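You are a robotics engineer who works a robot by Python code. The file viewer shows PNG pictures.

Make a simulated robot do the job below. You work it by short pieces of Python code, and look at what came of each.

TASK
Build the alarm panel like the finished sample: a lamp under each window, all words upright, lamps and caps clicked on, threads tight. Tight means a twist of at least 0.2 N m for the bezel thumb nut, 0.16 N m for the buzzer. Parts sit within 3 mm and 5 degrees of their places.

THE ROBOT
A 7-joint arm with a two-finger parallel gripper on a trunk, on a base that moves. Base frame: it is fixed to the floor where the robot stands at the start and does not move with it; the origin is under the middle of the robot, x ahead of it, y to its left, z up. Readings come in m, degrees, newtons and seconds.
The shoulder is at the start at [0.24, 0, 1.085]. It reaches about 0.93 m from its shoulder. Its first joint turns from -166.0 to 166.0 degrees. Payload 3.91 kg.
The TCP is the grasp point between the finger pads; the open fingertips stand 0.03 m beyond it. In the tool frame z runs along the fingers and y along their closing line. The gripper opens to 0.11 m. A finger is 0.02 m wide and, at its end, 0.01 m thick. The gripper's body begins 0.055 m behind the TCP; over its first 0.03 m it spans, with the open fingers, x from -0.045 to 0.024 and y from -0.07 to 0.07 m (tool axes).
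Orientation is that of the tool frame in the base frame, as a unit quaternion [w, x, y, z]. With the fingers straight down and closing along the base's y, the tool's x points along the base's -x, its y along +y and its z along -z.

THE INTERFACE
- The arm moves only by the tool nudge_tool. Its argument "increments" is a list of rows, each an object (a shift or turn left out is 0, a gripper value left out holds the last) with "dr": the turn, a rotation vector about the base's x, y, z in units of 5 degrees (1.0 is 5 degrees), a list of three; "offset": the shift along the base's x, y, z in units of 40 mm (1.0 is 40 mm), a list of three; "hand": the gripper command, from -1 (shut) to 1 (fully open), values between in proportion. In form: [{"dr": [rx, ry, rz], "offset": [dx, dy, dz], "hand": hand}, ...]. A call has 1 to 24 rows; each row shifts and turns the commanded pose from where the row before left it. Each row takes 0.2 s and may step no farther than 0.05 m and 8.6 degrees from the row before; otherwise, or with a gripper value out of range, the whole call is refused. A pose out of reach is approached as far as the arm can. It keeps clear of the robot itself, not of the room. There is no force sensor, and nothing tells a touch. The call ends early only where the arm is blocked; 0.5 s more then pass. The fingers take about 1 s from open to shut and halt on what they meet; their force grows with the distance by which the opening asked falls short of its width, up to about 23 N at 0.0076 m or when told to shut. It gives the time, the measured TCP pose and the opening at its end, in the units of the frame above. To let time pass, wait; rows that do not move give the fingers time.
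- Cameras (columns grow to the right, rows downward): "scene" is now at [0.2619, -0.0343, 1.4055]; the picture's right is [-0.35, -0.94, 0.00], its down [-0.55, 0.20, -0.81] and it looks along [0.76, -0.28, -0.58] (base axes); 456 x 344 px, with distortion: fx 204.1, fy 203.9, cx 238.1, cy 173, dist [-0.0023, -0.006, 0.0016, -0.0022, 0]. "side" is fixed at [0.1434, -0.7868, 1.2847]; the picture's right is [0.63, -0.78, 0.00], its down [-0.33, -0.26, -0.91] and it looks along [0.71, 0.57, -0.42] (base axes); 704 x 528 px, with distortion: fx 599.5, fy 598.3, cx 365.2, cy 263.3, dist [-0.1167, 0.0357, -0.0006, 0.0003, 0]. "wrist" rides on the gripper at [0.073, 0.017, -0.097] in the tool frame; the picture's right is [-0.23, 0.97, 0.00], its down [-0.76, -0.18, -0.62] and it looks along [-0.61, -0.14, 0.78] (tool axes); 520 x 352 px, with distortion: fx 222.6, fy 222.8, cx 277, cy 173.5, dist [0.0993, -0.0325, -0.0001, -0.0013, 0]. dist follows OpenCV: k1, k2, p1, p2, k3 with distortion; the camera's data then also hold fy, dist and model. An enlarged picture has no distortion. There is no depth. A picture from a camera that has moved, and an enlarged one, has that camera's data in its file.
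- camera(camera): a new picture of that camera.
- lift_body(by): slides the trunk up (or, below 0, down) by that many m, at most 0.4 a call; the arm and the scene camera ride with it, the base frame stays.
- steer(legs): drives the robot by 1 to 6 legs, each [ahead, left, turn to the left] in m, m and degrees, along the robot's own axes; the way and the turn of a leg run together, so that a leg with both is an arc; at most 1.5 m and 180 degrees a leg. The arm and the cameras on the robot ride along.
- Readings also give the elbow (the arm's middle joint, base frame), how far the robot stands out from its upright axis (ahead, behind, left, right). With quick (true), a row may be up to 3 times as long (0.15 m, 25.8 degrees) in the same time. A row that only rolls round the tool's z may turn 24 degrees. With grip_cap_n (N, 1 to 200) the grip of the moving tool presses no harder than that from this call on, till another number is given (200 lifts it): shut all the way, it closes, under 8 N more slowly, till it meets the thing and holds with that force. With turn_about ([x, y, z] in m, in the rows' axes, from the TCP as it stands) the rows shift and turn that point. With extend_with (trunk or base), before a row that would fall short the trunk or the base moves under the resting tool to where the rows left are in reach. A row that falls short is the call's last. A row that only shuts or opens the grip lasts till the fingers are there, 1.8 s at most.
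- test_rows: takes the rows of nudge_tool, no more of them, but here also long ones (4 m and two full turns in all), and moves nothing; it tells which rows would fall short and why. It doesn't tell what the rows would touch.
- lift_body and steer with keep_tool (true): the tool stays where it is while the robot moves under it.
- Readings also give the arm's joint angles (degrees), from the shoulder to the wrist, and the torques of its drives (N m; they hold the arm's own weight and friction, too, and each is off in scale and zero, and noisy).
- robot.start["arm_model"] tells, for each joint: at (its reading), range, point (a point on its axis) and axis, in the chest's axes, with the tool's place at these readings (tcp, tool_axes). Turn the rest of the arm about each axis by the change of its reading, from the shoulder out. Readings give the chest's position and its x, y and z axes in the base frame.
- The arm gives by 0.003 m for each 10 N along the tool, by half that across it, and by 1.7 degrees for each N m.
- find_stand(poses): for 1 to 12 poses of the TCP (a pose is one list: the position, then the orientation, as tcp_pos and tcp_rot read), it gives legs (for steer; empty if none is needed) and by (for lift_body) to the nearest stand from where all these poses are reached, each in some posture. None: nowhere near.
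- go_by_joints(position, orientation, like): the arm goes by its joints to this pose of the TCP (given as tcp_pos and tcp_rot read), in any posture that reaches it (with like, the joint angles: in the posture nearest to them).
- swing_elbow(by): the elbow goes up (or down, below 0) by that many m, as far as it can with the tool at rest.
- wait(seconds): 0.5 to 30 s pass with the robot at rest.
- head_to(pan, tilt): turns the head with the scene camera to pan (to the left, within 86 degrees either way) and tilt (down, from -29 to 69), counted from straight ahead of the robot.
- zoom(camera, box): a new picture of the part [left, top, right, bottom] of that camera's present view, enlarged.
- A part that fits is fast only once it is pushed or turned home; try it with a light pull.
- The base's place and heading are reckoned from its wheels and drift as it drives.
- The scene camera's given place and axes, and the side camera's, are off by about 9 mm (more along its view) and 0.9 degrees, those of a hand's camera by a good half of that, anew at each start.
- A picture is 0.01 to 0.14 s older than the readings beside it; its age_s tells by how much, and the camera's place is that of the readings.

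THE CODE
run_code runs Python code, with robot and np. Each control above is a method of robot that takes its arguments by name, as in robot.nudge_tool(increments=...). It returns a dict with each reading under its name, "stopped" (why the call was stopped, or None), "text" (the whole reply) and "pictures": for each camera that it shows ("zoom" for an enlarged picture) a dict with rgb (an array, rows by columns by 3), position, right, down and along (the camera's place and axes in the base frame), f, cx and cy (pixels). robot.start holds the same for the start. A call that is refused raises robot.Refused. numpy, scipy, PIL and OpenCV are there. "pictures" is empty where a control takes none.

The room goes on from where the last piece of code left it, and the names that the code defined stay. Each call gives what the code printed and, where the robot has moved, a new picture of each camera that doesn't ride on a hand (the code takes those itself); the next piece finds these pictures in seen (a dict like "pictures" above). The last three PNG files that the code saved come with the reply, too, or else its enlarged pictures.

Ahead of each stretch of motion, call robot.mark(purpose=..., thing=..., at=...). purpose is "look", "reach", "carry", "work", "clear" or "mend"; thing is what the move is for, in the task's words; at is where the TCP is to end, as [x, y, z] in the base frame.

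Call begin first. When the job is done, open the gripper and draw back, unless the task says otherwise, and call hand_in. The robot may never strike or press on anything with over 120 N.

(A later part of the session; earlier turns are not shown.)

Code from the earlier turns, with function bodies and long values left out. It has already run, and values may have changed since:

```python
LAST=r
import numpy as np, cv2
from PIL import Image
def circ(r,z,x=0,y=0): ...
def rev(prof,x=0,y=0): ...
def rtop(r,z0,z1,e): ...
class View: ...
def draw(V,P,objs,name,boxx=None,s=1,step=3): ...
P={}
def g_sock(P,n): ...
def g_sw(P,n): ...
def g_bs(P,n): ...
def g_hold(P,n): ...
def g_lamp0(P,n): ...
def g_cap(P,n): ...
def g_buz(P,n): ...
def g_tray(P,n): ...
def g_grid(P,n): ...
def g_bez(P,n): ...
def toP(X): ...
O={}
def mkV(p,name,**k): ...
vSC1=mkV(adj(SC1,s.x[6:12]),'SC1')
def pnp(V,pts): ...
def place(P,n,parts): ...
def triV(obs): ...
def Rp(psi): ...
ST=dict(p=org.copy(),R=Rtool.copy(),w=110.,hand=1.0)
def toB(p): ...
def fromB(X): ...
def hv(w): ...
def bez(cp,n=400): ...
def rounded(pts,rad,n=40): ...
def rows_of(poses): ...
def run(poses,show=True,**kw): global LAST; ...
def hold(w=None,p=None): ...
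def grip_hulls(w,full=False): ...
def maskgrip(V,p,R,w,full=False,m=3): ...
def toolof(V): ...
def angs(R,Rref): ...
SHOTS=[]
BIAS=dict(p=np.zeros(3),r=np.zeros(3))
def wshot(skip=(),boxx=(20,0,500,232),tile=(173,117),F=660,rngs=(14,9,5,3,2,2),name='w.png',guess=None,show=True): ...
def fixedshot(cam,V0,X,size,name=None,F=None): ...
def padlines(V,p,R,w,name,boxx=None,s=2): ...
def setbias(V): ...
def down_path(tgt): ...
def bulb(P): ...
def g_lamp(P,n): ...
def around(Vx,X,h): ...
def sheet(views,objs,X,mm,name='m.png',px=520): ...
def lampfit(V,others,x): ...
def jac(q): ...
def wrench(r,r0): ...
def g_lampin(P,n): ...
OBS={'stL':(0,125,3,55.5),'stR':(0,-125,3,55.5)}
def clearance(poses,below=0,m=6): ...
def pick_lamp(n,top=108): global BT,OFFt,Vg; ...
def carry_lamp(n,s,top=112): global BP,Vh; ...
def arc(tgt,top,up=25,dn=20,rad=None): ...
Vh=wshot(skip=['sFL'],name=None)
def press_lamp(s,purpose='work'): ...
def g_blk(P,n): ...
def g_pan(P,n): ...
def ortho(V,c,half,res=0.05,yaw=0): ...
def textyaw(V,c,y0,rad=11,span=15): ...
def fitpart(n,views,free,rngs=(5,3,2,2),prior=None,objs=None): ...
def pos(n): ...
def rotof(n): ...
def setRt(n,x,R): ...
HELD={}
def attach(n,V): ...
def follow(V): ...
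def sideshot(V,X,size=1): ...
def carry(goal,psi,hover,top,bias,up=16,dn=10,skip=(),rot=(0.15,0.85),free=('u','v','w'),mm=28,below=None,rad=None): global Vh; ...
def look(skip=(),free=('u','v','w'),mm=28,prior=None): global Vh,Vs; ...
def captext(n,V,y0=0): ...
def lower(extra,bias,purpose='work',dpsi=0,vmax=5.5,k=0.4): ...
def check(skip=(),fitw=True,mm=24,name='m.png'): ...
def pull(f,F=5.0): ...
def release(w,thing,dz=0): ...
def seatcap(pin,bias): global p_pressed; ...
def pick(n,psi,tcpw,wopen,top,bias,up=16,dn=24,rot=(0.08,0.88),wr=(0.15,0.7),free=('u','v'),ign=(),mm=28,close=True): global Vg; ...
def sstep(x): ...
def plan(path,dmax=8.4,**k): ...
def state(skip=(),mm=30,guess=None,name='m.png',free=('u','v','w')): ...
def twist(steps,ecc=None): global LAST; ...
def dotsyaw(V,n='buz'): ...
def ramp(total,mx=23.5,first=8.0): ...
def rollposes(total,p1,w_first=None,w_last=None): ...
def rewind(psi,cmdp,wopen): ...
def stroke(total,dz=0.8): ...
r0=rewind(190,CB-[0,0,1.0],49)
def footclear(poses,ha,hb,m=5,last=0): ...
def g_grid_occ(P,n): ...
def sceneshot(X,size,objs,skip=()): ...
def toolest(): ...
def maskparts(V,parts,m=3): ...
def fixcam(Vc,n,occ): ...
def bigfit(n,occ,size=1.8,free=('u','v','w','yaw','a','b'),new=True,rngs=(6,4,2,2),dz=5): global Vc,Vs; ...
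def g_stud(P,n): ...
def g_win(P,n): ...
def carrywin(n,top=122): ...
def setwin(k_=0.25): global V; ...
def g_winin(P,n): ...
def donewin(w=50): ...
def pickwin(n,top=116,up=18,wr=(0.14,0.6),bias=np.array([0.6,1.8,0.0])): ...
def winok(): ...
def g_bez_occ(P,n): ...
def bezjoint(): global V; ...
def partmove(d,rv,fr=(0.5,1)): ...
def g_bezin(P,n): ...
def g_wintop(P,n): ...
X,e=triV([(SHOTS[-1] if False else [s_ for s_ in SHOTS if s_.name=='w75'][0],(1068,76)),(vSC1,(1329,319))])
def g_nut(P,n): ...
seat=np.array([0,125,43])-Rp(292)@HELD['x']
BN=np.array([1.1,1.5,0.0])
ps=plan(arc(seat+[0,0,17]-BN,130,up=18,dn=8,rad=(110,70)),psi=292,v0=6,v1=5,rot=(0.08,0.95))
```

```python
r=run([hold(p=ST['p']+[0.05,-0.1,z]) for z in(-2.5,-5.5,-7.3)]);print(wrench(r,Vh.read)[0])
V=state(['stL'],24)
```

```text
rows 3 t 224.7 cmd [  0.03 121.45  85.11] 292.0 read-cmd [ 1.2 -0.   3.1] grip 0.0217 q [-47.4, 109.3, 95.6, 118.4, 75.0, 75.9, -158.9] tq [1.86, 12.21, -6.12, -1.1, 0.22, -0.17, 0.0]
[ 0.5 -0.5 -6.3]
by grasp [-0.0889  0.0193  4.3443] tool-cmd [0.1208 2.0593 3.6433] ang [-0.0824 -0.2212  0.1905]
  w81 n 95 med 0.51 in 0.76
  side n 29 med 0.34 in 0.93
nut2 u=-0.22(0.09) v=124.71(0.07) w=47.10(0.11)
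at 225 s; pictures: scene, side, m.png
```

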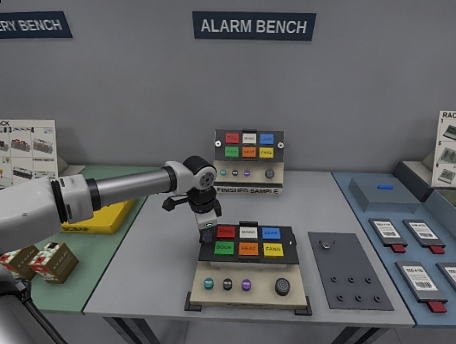

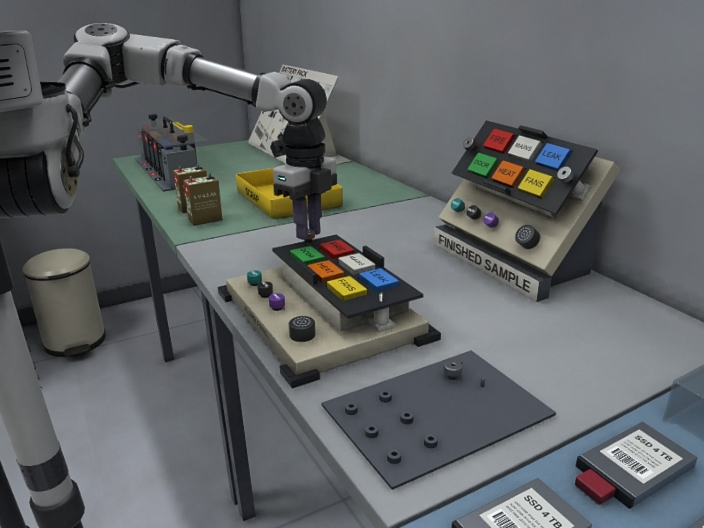

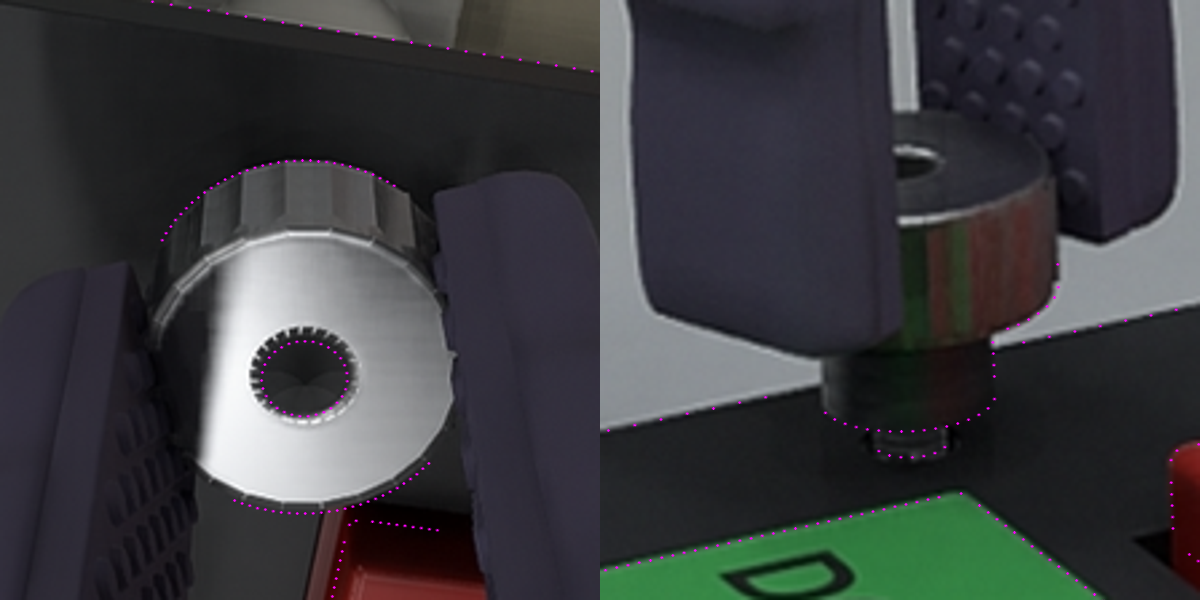

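```python
robot.mark(purpose='work',thing='bezel thumb nut',at=toB([0,125,84.5]))
r=twist([(a,0) for a in ramp(-326)])
print(wrench(r,Vh.read));V=state(['stL'],24)
```

```text
t 228.3 psi -34.0 read-cmd [0.6 1.3 1.3] yawerr [-0.06 -0.14  0.06] grip 0.0217 q [-47.6, 92.6, 85.8, 118.5, 85.7, 92.3, 164.3] tq [1.28, 12.21, -6.97, -0.1, 0.15, -0.07, 0.08]
(array([-1.1, -1. , -3.4]), array([-0.35, -0.03, -0.18,  1.07,  0.36, -0.02,  0.06]), array([-5.33, -0.69, -4.04,  0.14, -1.28, -0.06]))
by grasp [-0.0754  0.0676  3.5594] tool-cmd [0.1289 1.926  2.8581] ang [ 0.0463 -0.2071  0.158 ]
  w82 n 131 med 0.46 in 0.78
  side n 24 med 0.42 in 0.83
nut2 u=-0.01(0.10) v=124.64(0.09) w=45.92(0.17)
at 228 s; pictures: scene, side, m.png
```

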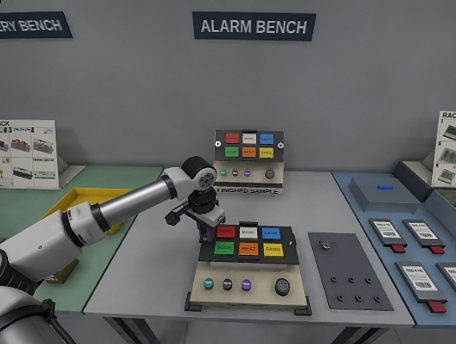

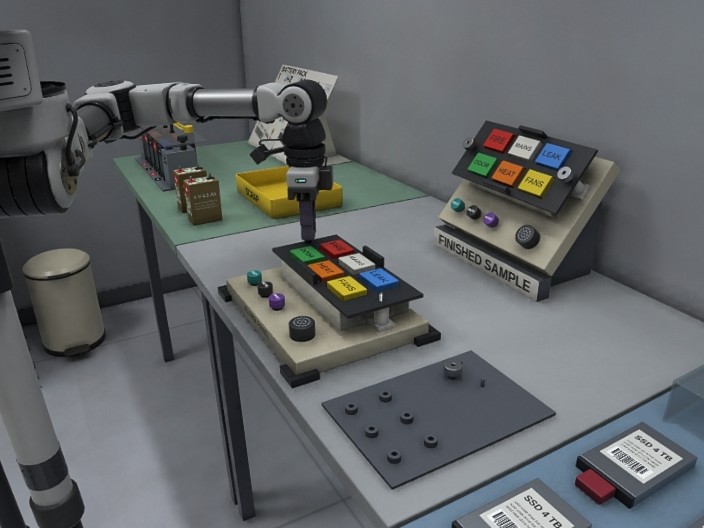

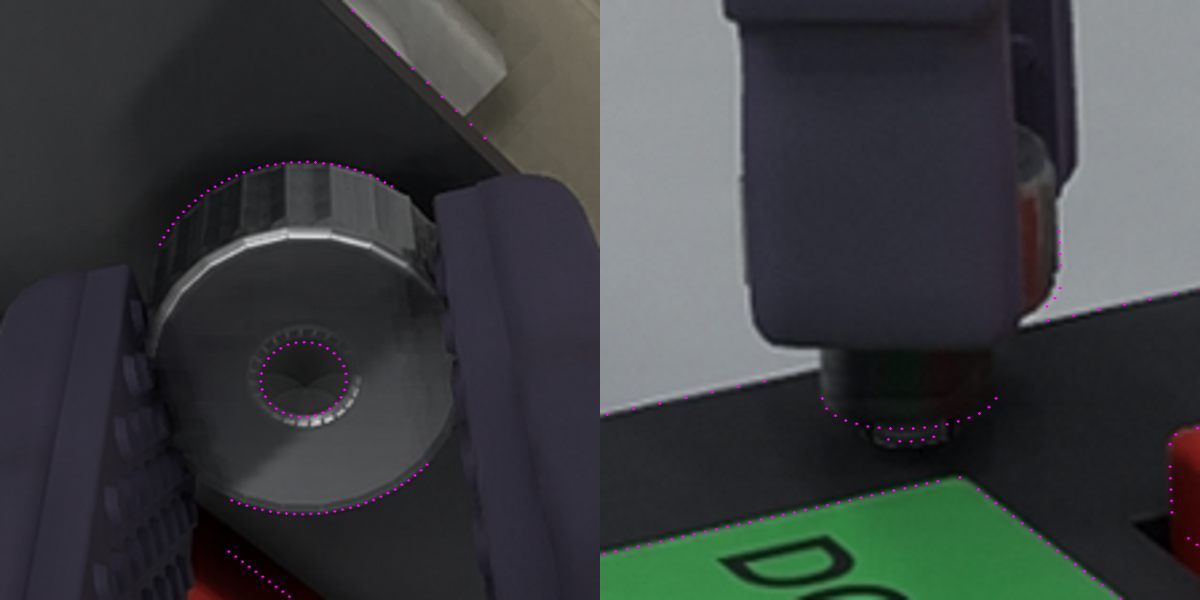

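```python
CN=np.array([-0.35,123.0,85.3])
def nutstroke(n,psi0,total,cmdp,dz=0.7,skip=()):
    global V,r0
    r0=rewind(psi0,cmdp,35)
    r=stroke(total,dz);HELD['x']=np.array([0,0.2,40.0])
    print('wrench',wrench(r,r0));V=state(skip,24);attach(n,V);return r
r=nutstroke('nut2',296,330,CN,skip=['stL'])
```

```text
rows 18 t 233.0 cmd [ -0.35 123.    85.3 ] 296.0 read-cmd [ 1.3  1.3 -1. ] grip 0.0232 q [-47.6, 108.9, 96.0, 118.7, 75.7, 75.8, -163.1] tq [1.3, 12.99, -8.02, -1.33, 0.04, 0.03, 0.07]
rows 16 t 236.6 cmd [ -0.35 123.    84.6 ] -34.0 read-cmd [1.5 0.8 0.6] grip 0.0217 q [-47.8, 92.7, 85.4, 118.6, 85.4, 92.4, 164.3] tq [0.85, 13.89, -8.72, 0.02, -0.19, 0.57, 0.11]
wrench (array([-3.1,  0.4,  3.5]), array([-0.06,  0.29, -0.03,  0.76,  0.26,  0.  ,  0.04]), array([-5.64,  0.17,  3.07,  0.23, -0.8 , -0.04]))
by grasp [ 0.8706 -0.6992  2.4976] tool-cmd [0.8819 1.2934 0.8966] ang [-0.0311 -0.2651  0.2606]
  w83 n 138 med 0.45 in 0.78
  side n 25 med 0.68 in 0.80
nut2 u=0.14(0.09) v=124.79(0.09) w=45.13(0.15)
in tool [ 0.88  0.2  40.36]
at 237 s; pictures: scene, side, m.png
```

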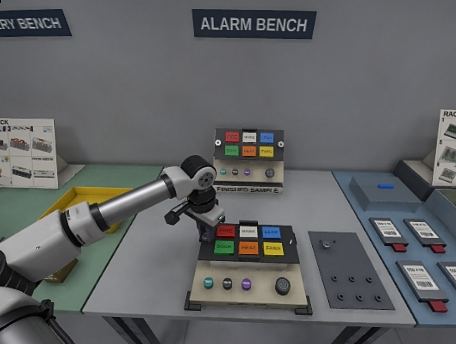

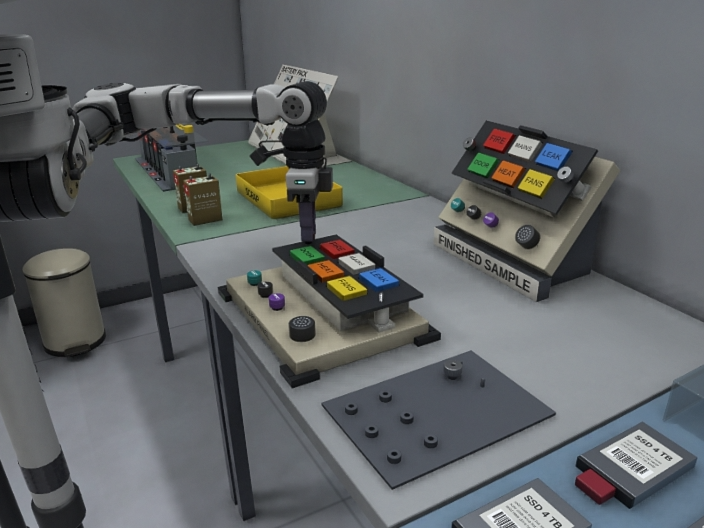

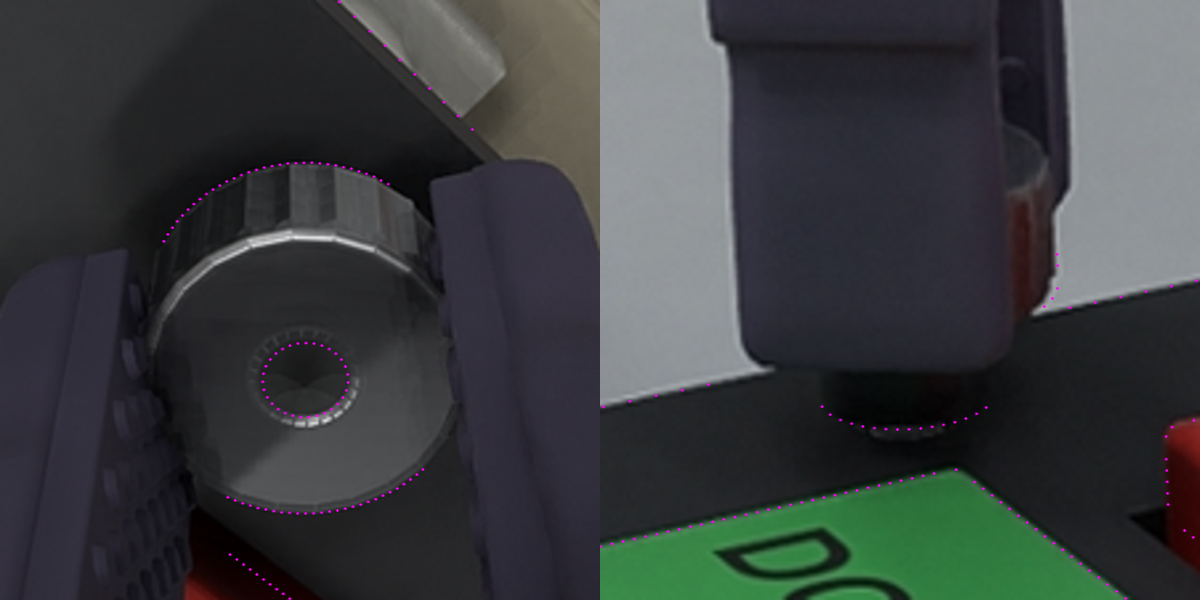

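```python
r=nutstroke('nut2',296,330,CN+[-0.2,0.2,-1.0],0.9,skip=['stL'])
if r['joint torques'][6]<0.17: r=nutstroke('nut2',296,330,CN+[-0.2,0.2,-1.8],0.9,skip=['stL'])
```

```text
rows 18 t 241.5 cmd [ -0.55 123.2   84.3 ] 296.0 read-cmd [ 0.8  1.6 -0.3] grip 0.0234 q [-47.4, 112.1, 97.4, 118.8, 73.5, 73.2, -162.2] tq [1.28, 12.49, -7.67, -1.03, -0.15, 0.1, 0.07]
rows 16 t 245.1 cmd [ -0.55 123.2   83.4 ] -34.0 read-cmd [ 2.6  0.8 -0.3] grip 0.0228 q [-47.8, 92.3, 85.9, 118.6, 85.8, 92.3, 164.5] tq [1.32, 13.31, -8.33, -0.41, 0.08, 0.12, 0.07]
wrench (array([-0. ,  0. ,  1.9]), array([0.06, 0.4 , 0.03, 0.66, 0.23, 0.01, 0.  ]), array([-2.08, -0.49,  1.58,  0.3 , -0.65,  0.  ]))
by grasp [-0.2296 -0.0803  1.1771] tool-cmd [0.1759 1.7509 0.7773] ang [-0.0851  0.0133  0.0894]
  w84 n 141 med 0.37 in 0.74
  side n 15 med 0.59 in 0.87
nut2 u=0.03(0.09) v=124.64(0.10) w=44.05(0.18)
in tool [-0.38  0.11 40.13]
rows 18 t 249.8 cmd [ -0.55 123.2   83.5 ] 296.0 read-cmd [ 2.6  0.9 -0.1] grip 0.0228 q [-47.4, 112.0, 97.4, 118.6, 73.3, 73.4, -162.0] tq [1.28, 13.02, -7.8, -1.96, 0.15, 0.01, 0.07]
rows 16 t 253.4 cmd [ -0.55 123.2   82.6 ] -34.0 read-cmd [0.4 1.  0.4] grip 0.0228 q [-47.9, 93.3, 86.0, 118.5, 84.9, 91.7, 164.9] tq [-0.06, 13.63, -8.07, -0.95, 0.35, 0.75, 0.08]
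wrench (array([-2.5,  2.1,  2. ]), array([-0.27, -0.04, -0.19,  0.94,  0.32, -0.01,  0.01]), array([-6.19,  2.14,  1.52,  0.17, -1.13, -0.01]))
by grasp [-0.2144 -0.0711  0.6182] tool-cmd [0.1829 1.7616 1.0184] ang [-0.0864  0.0014 -0.1351]
  w85 n 143 med 0.45 in 0.78
  side n 18 med 0.45 in 0.94
nut2 u=-0.11(0.09) v=124.66(0.09) w=43.37(0.16)
in tool [-0.23  0.04 40.25]
at 253 s; pictures: scene, side, m.png
```

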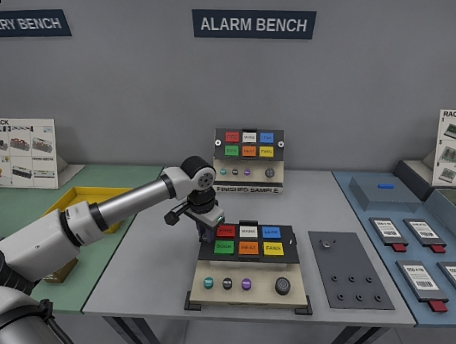

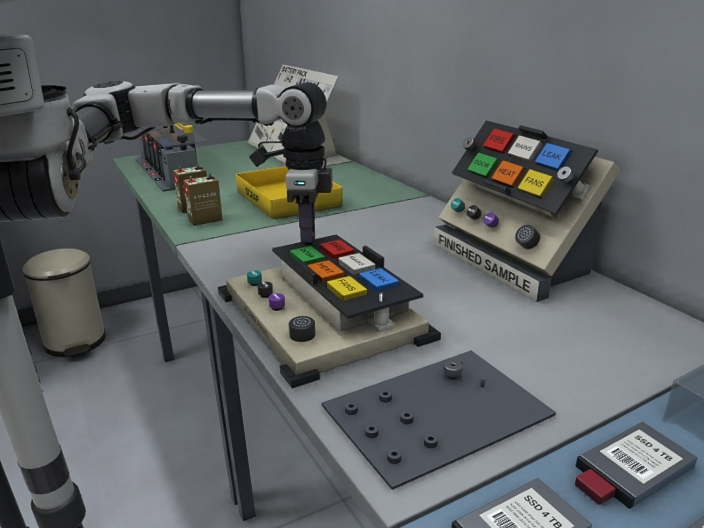

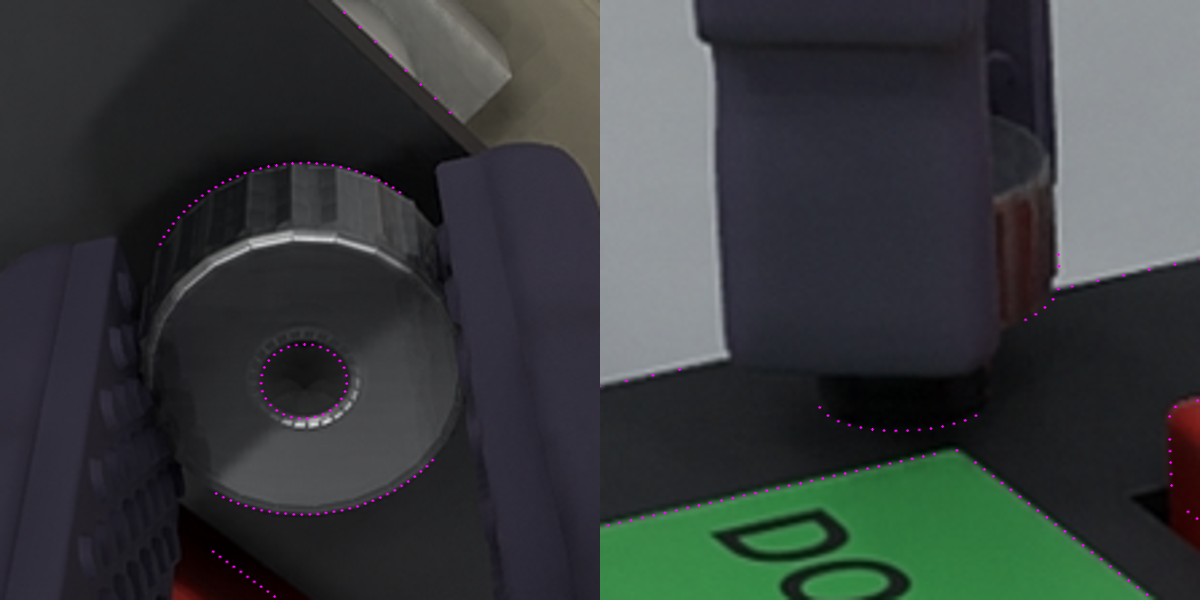

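```python
r=nutstroke('nut2',290,142,CN+[-0.1,0.2,-2.6],0.4,skip=['stL'])
```

```text
rows 18 t 258.3 cmd [ -0.45 123.2   82.7 ] 290.0 read-cmd [0.3 1.4 0.1] grip 0.0219 q [-47.4, 111.3, 97.0, 118.6, 73.8, 74.0, -156.2] tq [1.29, 12.72, -7.98, -2.21, 0.15, -0.02, 0.11]
rows 8 t 260.5 cmd [ -0.45 123.2   82.3 ] 148.0 read-cmd [ 0.7  0.9 -0.4] grip 0.0216 q [-47.8, 100.6, 90.4, 118.6, 81.0, 84.7, -16.9] tq [0.03, 14.13, -9.14, -1.72, 0.54, 0.42, 0.21]
wrench (array([-1.1,  1.9,  3.9]), array([-0.4 ,  0.29, -0.22,  0.87,  0.29, -0.06,  0.1 ]), array([-4.88,  2.4 ,  3.9 ,  0.02, -1.14, -0.1 ]))
by grasp [ 0.141  -0.471  -0.2672] tool-cmd [0.7514 1.2071 0.4328] ang [0.2227 0.0111 0.05  ]
  w86 n 69 med 0.40 in 0.77
  side n 14 med 1.51 in 0.21
nut2 u=-0.09(0.16) v=124.74(0.17) w=41.74(0.29)
in tool [-0.3   0.15 40.99]
at 260 s; pictures: scene, side, m.png
```

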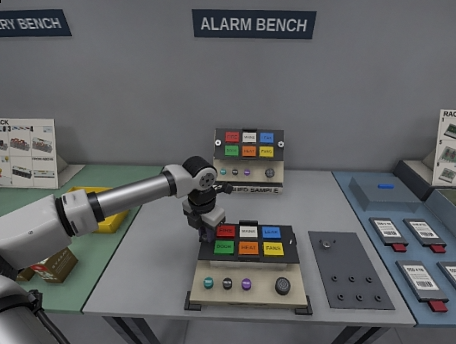

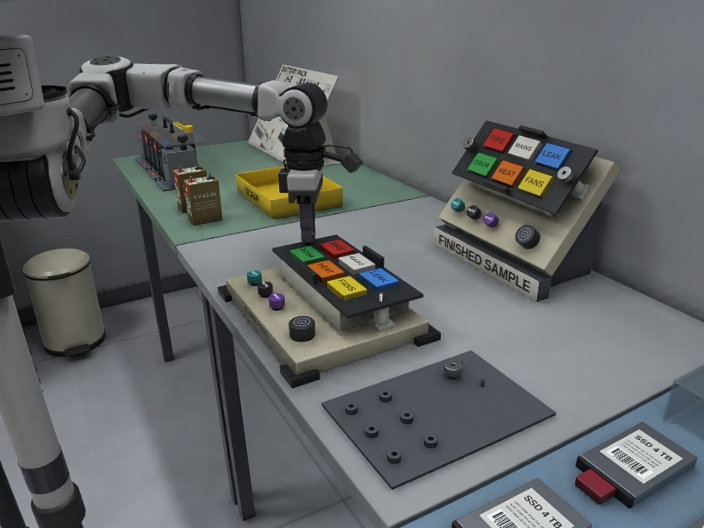

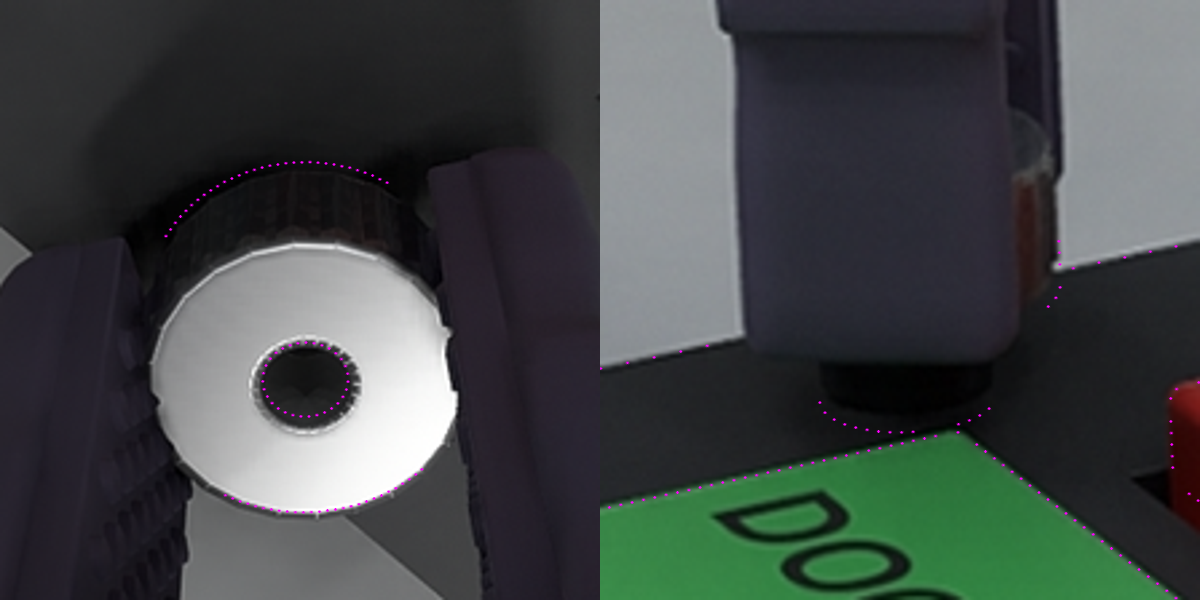

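```python
for i in range(4):
    rr_=robot.camera(camera='wrist');print({k_:v for k_,v in rr_.items() if k_ in('clock','joint torques','tcp_rot','grip_width')})
print(rr_['text'])
free=[s_.read['joint torques'][6] for s_ in SHOTS if s_.name not in('w52','w86','w48')]
print(np.mean(free),np.std(free))
def nutfacets(V,n,c=None):
    c=np.array([0,125 if n=='nut2' else -125,63.]) if c is None else c
    return ortho(V,c,15,0.05,0)
ims=[ortho(s_,[0,125,z],15,0.06,0) for s_,z in zip([x_ for x_ in SHOTS if x_.name in('w81','w82','w83','w84','w85','w86')],(67.2,66.3,65.4,64.4,63.5,63.1))]
Image.fromarray(np.concatenate([np.concatenate(ims[:3],1),np.concatenate(ims[3:],1)],0)).save('c1.png')
```

```text
{}
{}
{}
{}
taken
0.05547619047619049 0.03616775602610313
at 260 s; pictures: c1.png
```

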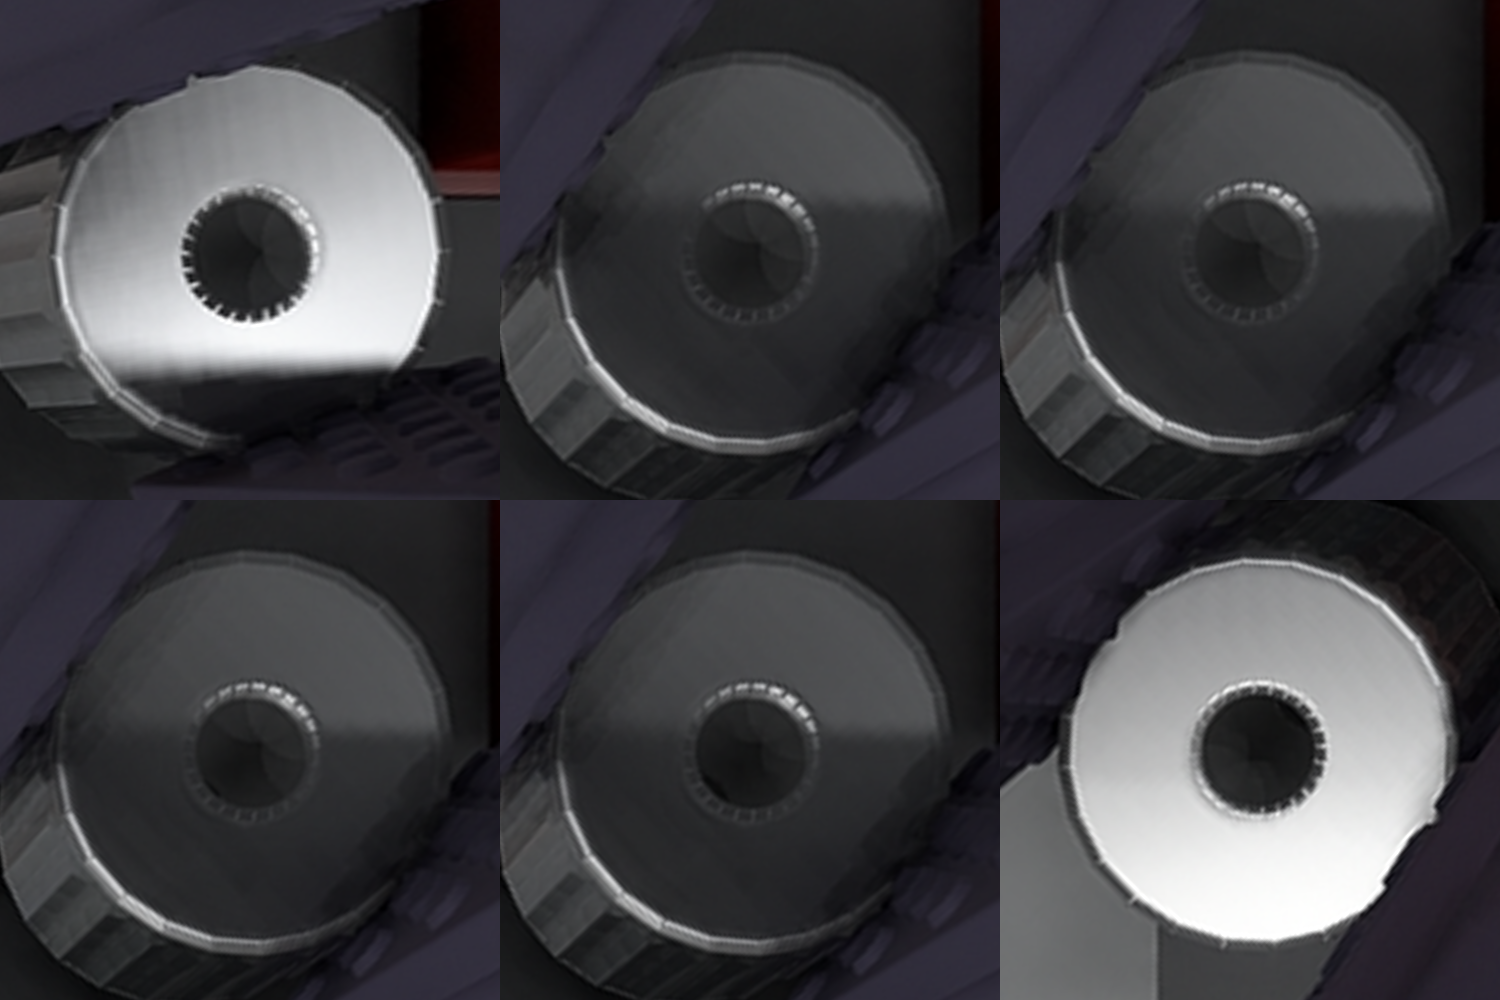

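```python
for i in range(2):
    rr_=robot.wait(seconds=0.5);print(rr_['clock'],rr_['joint torques'],rr_['grip_width'],rr_['joint angles'])
def facetphase(V,c,r0=11.0,r1=12.6):
    th=np.radians(np.arange(0,360,0.5));out=[]
    rs=np.arange(r0,r1,0.1);X=np.array(c)+np.stack([np.outer(np.cos(th),rs),np.outer(np.sin(th),rs),np.zeros((len(th),len(rs)))],-1)
    uv=V.proj(X.reshape(-1,3)).reshape(len(th),len(rs),2).astype(np.float32)
    im=cv2.remap(V.rgb,uv[...,0],uv[...,1],cv2.INTER_CUBIC).astype(float).mean(2);return im
rowsI=[]
for s_,z in zip([x_ for x_ in SHOTS if x_.name in('w81','w82','w83','w84','w85','w86')],(67.2,66.3,65.4,64.4,63.5,63.1)):
    im=facetphase(s_,[0,125,z-0.3],10.5,14).T;im=np.clip(255*(im/255)**0.55,0,255).astype(np.uint8);im=cv2.resize(im,(1440,140),interpolation=cv2.INTER_CUBIC);im=np.dstack([im]*3)
    for a in range(0,360,15): im[:14,a*4+1]=(255,0,0);im[-14:,a*4+1]=(255,0,0)
    rowsI.append(im)
Image.fromarray(np.concatenate(rowsI,0)).save('c1.png')
```

```text
261.0 [0.31, 14.53, -9.05, -1.71, 0.5, 0.44, 0.16] 0.0216 [-47.8, 100.6, 90.4, 118.6, 81.0, 84.7, -16.9]
261.5 [0.17, 14.6, -9.1, -1.84, 0.5, 0.46, 0.14] 0.0216 [-47.8, 100.6, 90.4, 118.6, 81.0, 84.7, -16.8]
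at 261 s; pictures: scene, side, c1.png
```

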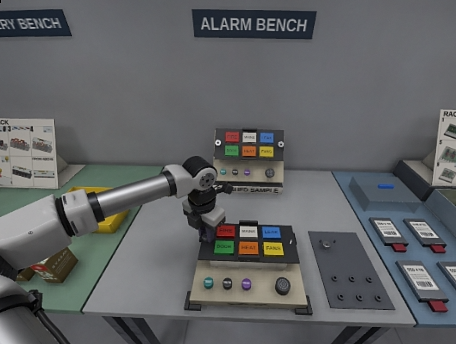

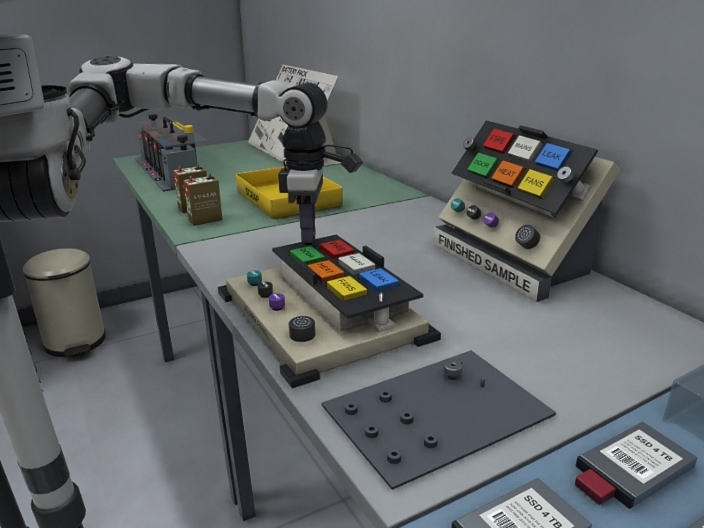

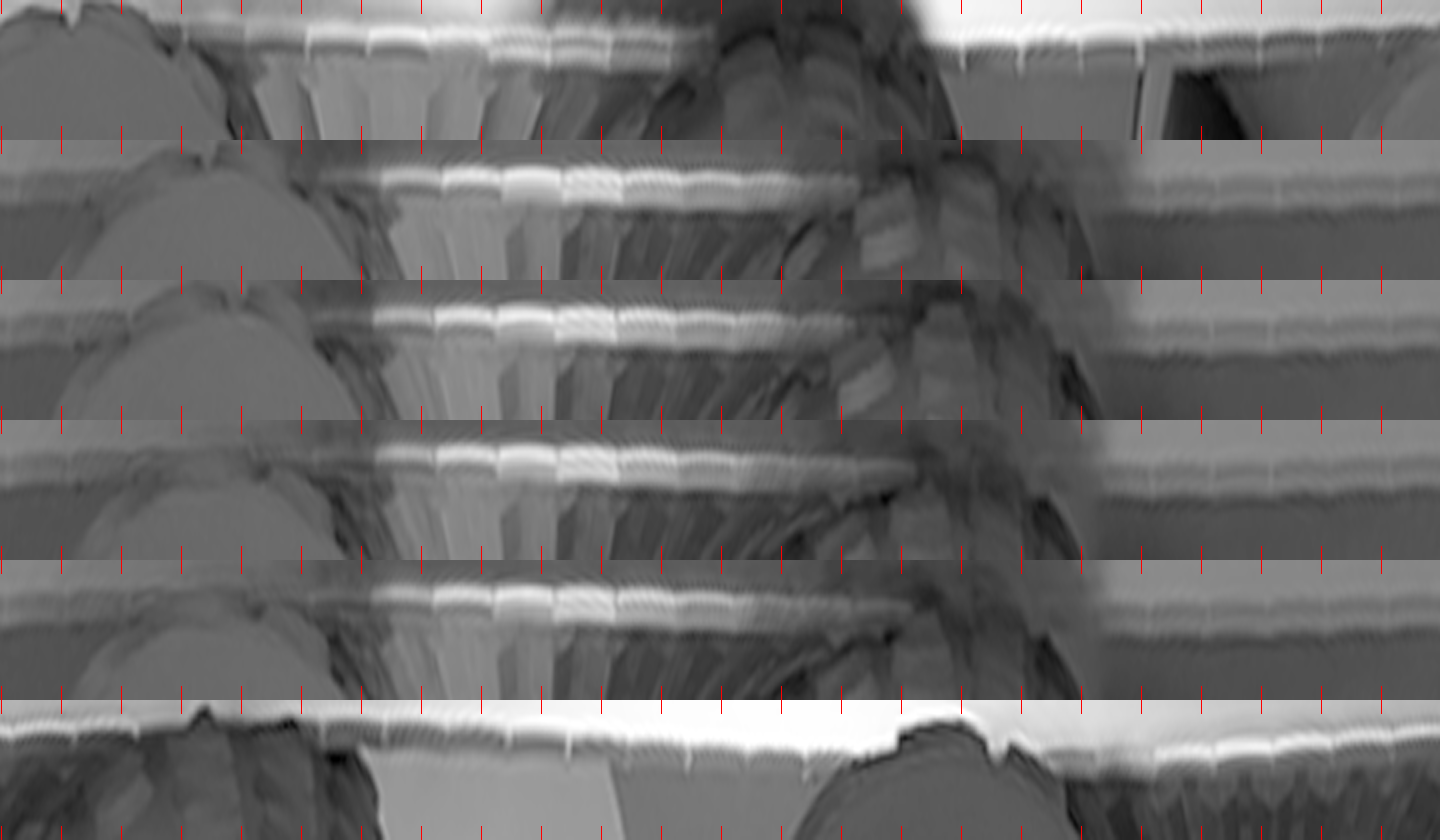

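```python
V=state(['stL'],24)
Vprev=V
```

```text
by grasp [-0.0735 -0.2521 -1.2635] tool-cmd [0.744 1.221 0.425] ang [ 0.2083 -0.0205 -0.1076]
  w87 n 89 med 0.82 in 0.55
  side n 17 med 0.40 in 0.65
nut2 u=-0.66(0.11) v=124.69(0.17) w=41.28(0.20)
at 261 s; pictures: m.png
```

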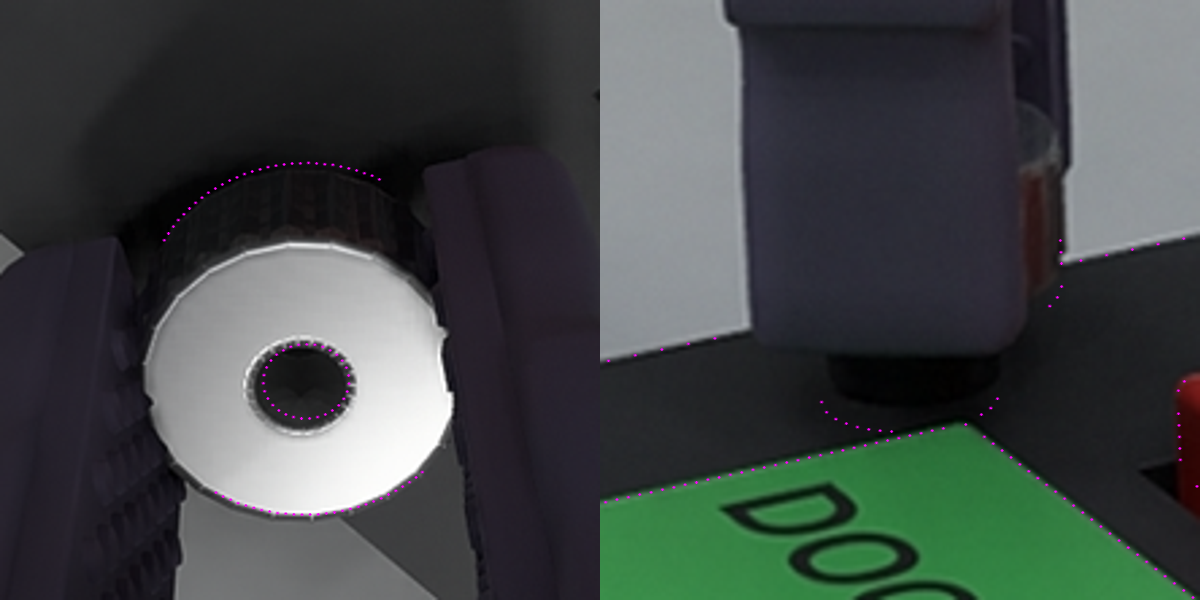

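```python
robot.mark(purpose='work',thing='bezel thumb nut',at=toB(ST['p']))
rA=LAST
r=twist([(-8,0),(-14,0),(-15,0)],ecc=[0,0,0])
print(wrench(r,r0))
V=state(['stL'],24)
a=facetphase(Vprev,[0,125,62.8],10.5,14);b=facetphase(V,[0,125,62.8],10.5,14)
im=np.concatenate([a.T,b.T],0);im=cv2.resize(im,None,fx=2,fy=4,interpolation=cv2.INTER_CUBIC)
Image.fromarray(np.clip(im,0,255).astype(np.uint8)).save('f.png')
```

```text
t 262.5 psi 111.0 read-cmd [-0.6  2.   0.2] yawerr [-0.24 -0.04  0.28] grip 0.023 q [-48.2, 98.7, 89.3, 118.7, 82.0, 86.3, 19.8] tq [0.68, 13.35, -8.49, -1.39, 0.47, 0.15, 0.35]
(array([-0.5,  0.7,  1.4]), array([-0.28,  0.25, -0.21,  0.91,  0.31, -0.03,  0.24]), array([-3.99,  1.31,  1.25,  0.02, -1.06, -0.24]))
by grasp [-0.7459  1.1254 -1.4704] tool-cmd [-0.0639  2.6532  0.2195] ang [-0.1378  0.0441  0.278 ]
  w88 n 103 med 0.56 in 0.83
  side n 19 med 1.91 in 0.16
nut2 u=-0.28(0.12) v=125.96(0.19) w=39.62(0.29)
at 262 s; pictures: scene, side, m.png, f.png
```

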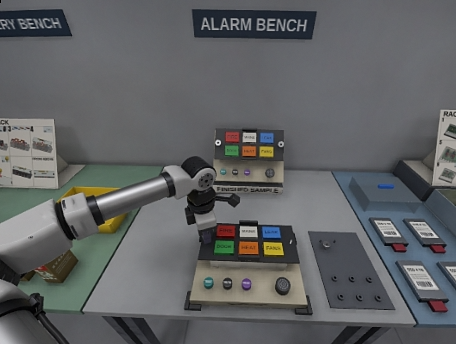

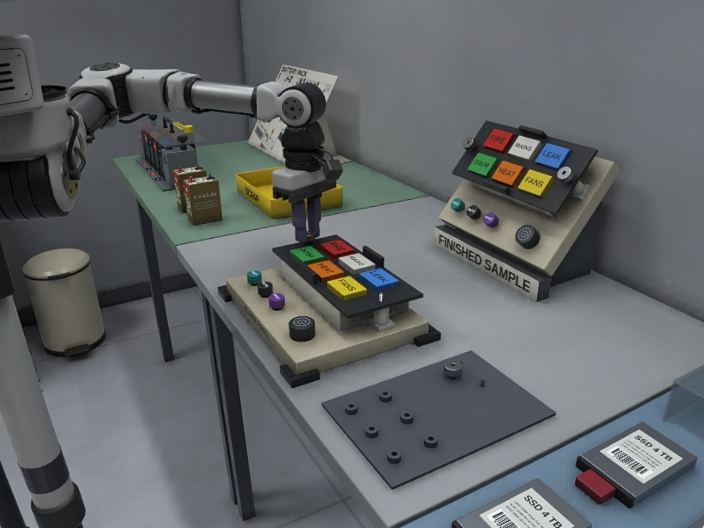

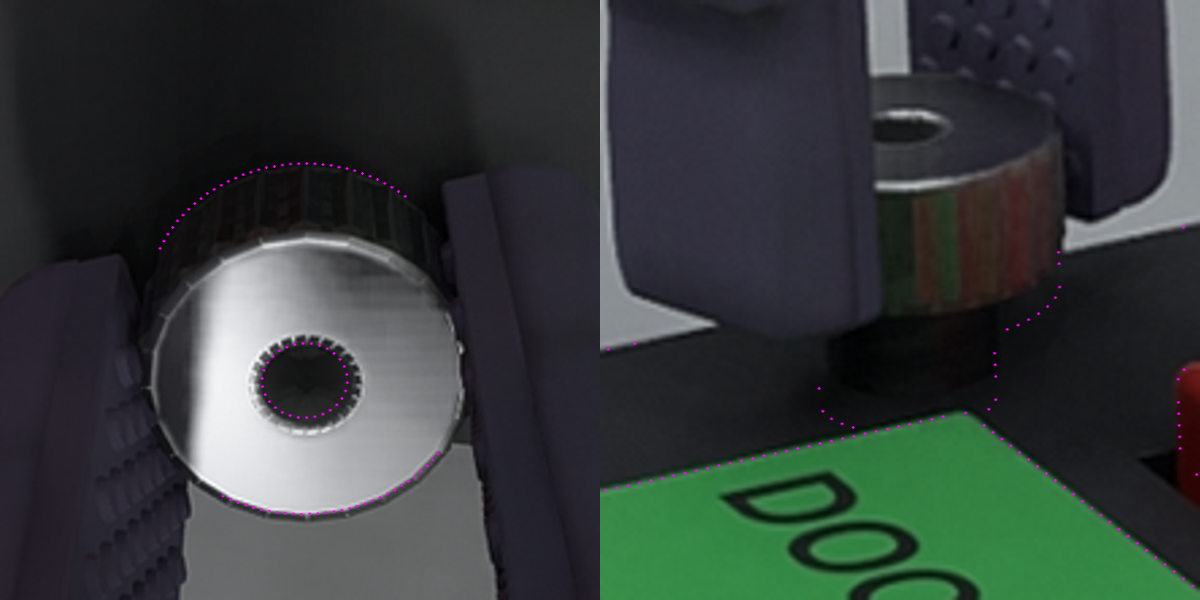

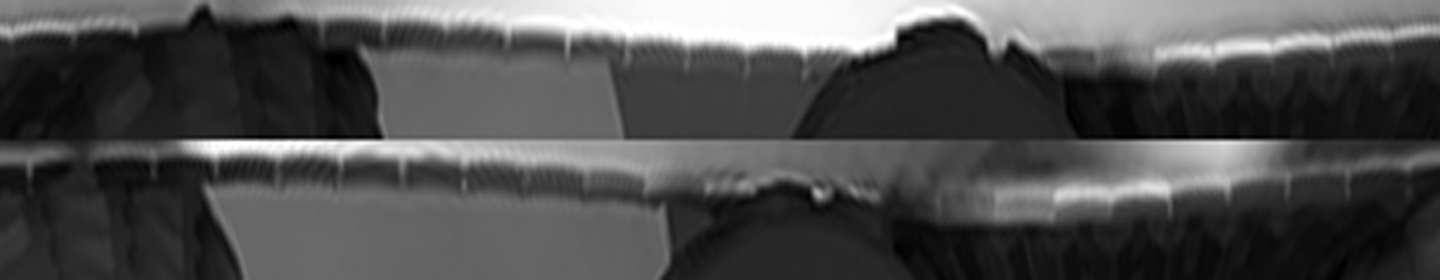

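```python
for i in range(2):
    w=robot.wait(seconds=0.5);print(w['clock'],w['joint torques'],w['grip_width'],w['joint angles'][-1])
```

```text
263.0 [1.2, 13.62, -8.42, -1.49, 0.25, 0.26, 0.28] 0.0229 19.9
263.5 [1.16, 13.65, -8.29, -1.47, 0.23, 0.23, 0.25] 0.023 20.0
at 263 s; pictures: scene, side
```

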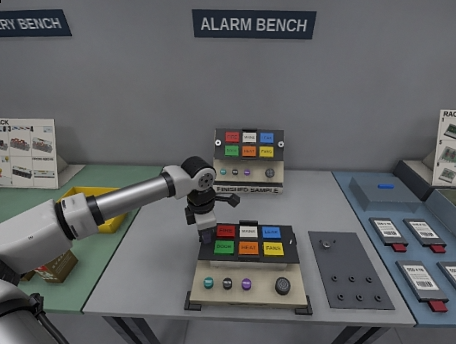

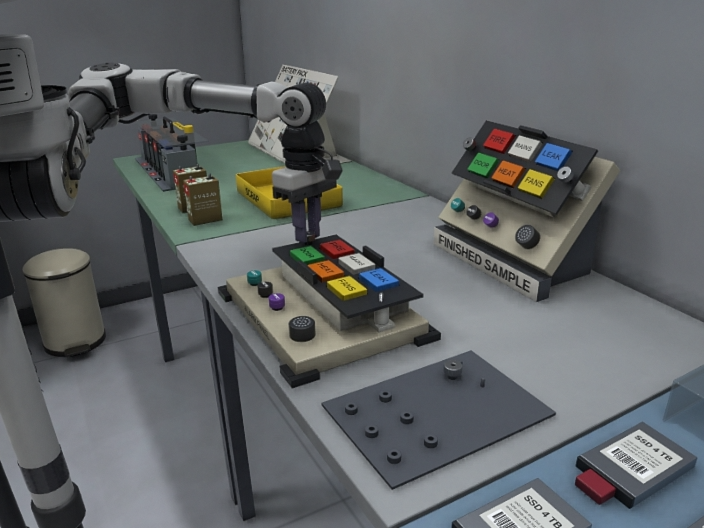

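```python
pq=None
for i,Vx in enumerate(SHOTS):
    r_=getattr(Vx,'read',None)
    if r_ is None: continue
    q=r_['joint angles'][-1]
    print(i,r_['clock'],q,None if pq is None else round(q-pq,1),r_['joint torques'][-1],r_['grip_width'],np.round(Vx.p,0))
    pq=q
print(r0['joint angles'],r0['joint torques'])
```

```text
0 5.2 84.2 None 0.01 0.0322 [ -68. -249.   55.]
1 6.7 83.1 -1.1 0.05 0.0129 [ -71. -251.   17.]
2 9.8 125.1 42.0 0.01 0.0128 [28. 70. 55.]
3 10.7 124.9 -0.2 0.1 0.0128 [27. 70. 42.]
4 11.3 124.8 -0.1 0.09 0.0128 [27. 70. 42.]
5 11.7 124.8 0.0 0.08 0.0128 [27. 70. 42.]
6 16.4 82.8 -42.0 0.04 0.013 [ -70. -301.   18.]
7 19.4 116.7 33.9 0.0 0.0129 [29. -1. 56.]
8 20.4 116.5 -0.2 0.11 0.0129 [28. -0. 43.]
9 21.0 116.6 0.1 0.03 0.0129 [28. -0. 43.]
10 25.6 83.2 -33.4 0.04 0.0133 [ -69. -350.   17.]
11 28.6 109.7 26.5 0.02 0.0133 [ 29. -69.  55.]
12 29.6 109.3 -0.4 0.02 0.0133 [ 29. -70.  42.]
13 30.2 109.3 0.0 0.07 0.0133 [ 29. -70.  42.]
14 34.9 75.3 -34.0 0.07 0.0128 [-119. -250.   19.]
15 37.9 120.2 44.9 0.03 0.0128 [-28.  70.  54.]
16 39.0 120.1 -0.1 0.11 0.0128 [-27.  70.  44.]
17 39.7 120.1 0.0 0.06 0.0128 [-26.  69.  47.]
18 40.3 120.0 -0.1 0.05 0.0128 [-28.  69.  54.]
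19 41.3 120.1 0.1 0.03 0.0128 [-27.  70.  44.]
20 41.9 120.2 0.1 0.08 0.0128 [-27.  70.  44.]
21 46.6 74.7 -45.5 0.05 0.0132 [-121. -301.   17.]
22 49.4 110.6 35.9 0.0 0.0132 [-28.   1.  55.]
23 50.4 110.1 -0.5 0.08 0.0132 [-28.  -0.  42.]
24 51.2 110.2 0.1 0.08 0.0131 [-28.  -0.  42.]
25 55.9 75.3 -34.9 0.07 0.0129 [-120. -351.   16.]
26 58.8 102.2 26.9 0.08 0.0129 [-28. -69.  52.]
27 59.7 101.9 -0.3 0.1 0.0129 [-28. -70.  40.]
28 60.3 101.9 0.0 0.09 0.0129 [-28. -70.  40.]
29 65.8 2.9 -99.0 0.06 0.0243 [  -8. -300.    9.]
30 69.0 30.1 27.2 0.01 0.0243 [-112.  106.   50.]
31 70.2 29.5 -0.6 0.02 0.0243 [-112.  105.   39.]
32 71.1 29.7 0.2 0.1 0.0243 [-112.  105.   43.]
33 73.0 29.4 -0.3 0.03 0.0242 [-112.  105.   38.]
34 73.6 29.5 0.1 -0.01 0.024 [-112.  105.   37.]
35 73.9 29.5 0.0 0.02 0.024 [-112.  105.   37.]
36 79.2 93.3 63.8 0.01 0.0372 [  -5. -258.    9.]
37 79.9 93.3 0.0 0.06 0.0242 [  -5. -258.    9.]
38 83.9 22.5 -70.8 0.04 0.0241 [-111.   55.   51.]
39 85.1 21.8 -0.7 0.09 0.0246 [-112.   55.   38.]
40 85.9 21.8 0.0 0.06 0.0241 [-112.   55.   38.]
41 90.8 -27.8 -49.6 0.05 0.0242 [ -17. -338.    9.]
42 94.5 56.2 84.0 0.04 0.0241 [-111.    6.   52.]
43 95.5 55.5 -0.7 0.01 0.0242 [-111.    6.   39.]
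44 96.1 55.6 0.1 0.03 0.0241 [-111.    6.   39.]
45 102.1 -31.7 -87.3 0.06 0.0363 [  48. -345.   10.]
46 106.4 -159.2 -127.5 0.02 0.0363 [-112.  -91.   49.]
47 107.2 -159.8 -0.6 0.11 0.0363 [-113.  -91.   38.]
48 109.1 -40.8 119.0 0.15 0.0363 [-113.  -89.   38.]
49 111.5 159.2 200.0 0.08 0.0363 [-112.  -91.   37.]
50 120.1 163.6 4.4 0.1 0.0363 [-112.  -91.   35.]
51 129.0 163.4 -0.2 0.09 0.037 [-112.  -91.   34.]
52 136.0 11.9 -151.5 0.49 0.0362 [-112.  -90.   35.]
53 139.8 73.3 61.4 0.03 0.038 [174. 156.  49.]
54 141.4 73.3 0.0 0.05 0.0198 [176. 155.  25.]
55 147.4 24.1 -49.2 0.18 0.0198 [ 1. -1. 55.]
56 147.9 24.1 0.0 0.11 0.0198 [-0. -0. 55.]
57 152.8 90.3 66.2 0.03 0.0393 [ 93. 360.  12.]
58 155.8 36.2 -54.1 0.04 0.0393 [27. 71. 79.]
59 156.9 36.1 -0.1 0.09 0.0393 [29. 71. 69.]
60 161.8 68.0 31.9 0.05 0.0389 [-110.  354.   13.]
61 165.0 28.1 -39.9 0.1 0.0389 [28. -1. 82.]
62 166.1 27.4 -0.7 -0.01 0.0389 [29. -1. 71.]
63 170.8 62.2 34.8 0.04 0.0387 [-44. 254.  12.]
64 174.0 20.8 -41.4 0.04 0.0387 [ 28. -71.  80.]
65 175.0 20.5 -0.3 0.01 0.0387 [ 28. -71.  70.]
66 179.7 68.6 48.1 0.05 0.0391 [-127.  258.   12.]
67 182.3 31.5 -37.1 0.09 0.0391 [-29.  70.  80.]
68 183.3 31.4 -0.1 0.07 0.0391 [-28.  70.  70.]
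69 187.5 72.2 40.8 0.08 0.0389 [ 36. 245.  13.]
70 190.3 22.5 -49.7 0.02 0.0389 [-28.   1.  82.]
71 191.2 21.5 -1.0 0.01 0.0389 [-27.   1.  70.]
72 196.3 91.4 69.9 0.08 0.0393 [ -3. 347.  12.]
73 199.7 13.7 -77.7 0.08 0.0393 [-27. -67.  79.]
74 200.8 13.3 -0.4 0.07 0.0393 [-28. -67.  70.]
75 204.0 23.9 10.6 0.0 0.0265 [ 124. -206.   36.]
76 204.8 23.8 -0.1 0.03 0.0186 [ 124. -205.   14.]
77 206.7 23.5 -0.3 0.07 0.0076 [ 123. -205.   27.]
78 218.0 -45.7 -69.2 0.11 0.0217 [  54. -292.   17.]
79 223.0 -158.4 -112.7 0.02 0.0217 [ -1. 124. 103.]
80 224.0 -158.7 -0.3 0.05 0.0217 [  0. 124.  94.]
81 224.7 -158.9 -0.2 0.0 0.0217 [  0. 124.  89.]
82 228.3 164.3 323.2 0.08 0.0217 [  1. 124.  88.]
83 236.6 164.3 0.0 0.11 0.0217 [  1. 124.  85.]
84 245.1 164.5 0.2 0.07 0.0228 [ -0. 125.  84.]
85 253.4 164.9 0.4 0.08 0.0228 [ -0. 125.  84.]
86 260.5 -16.9 -181.8 0.21 0.0216 [  0. 124.  83.]
87 260.5 -16.9 0.0 0.21 0.0216 [  0. 124.  83.]
88 262.5 19.8 36.7 0.35 0.023 [ -1. 126.  83.]
[-47.4, 111.3, 97.0, 118.6, 73.8, 74.0, -156.2] [1.29, 12.72, -7.98, -2.21, 0.15, -0.02, 0.11]
at 263 s; pictures: none, as the robot has not moved
```

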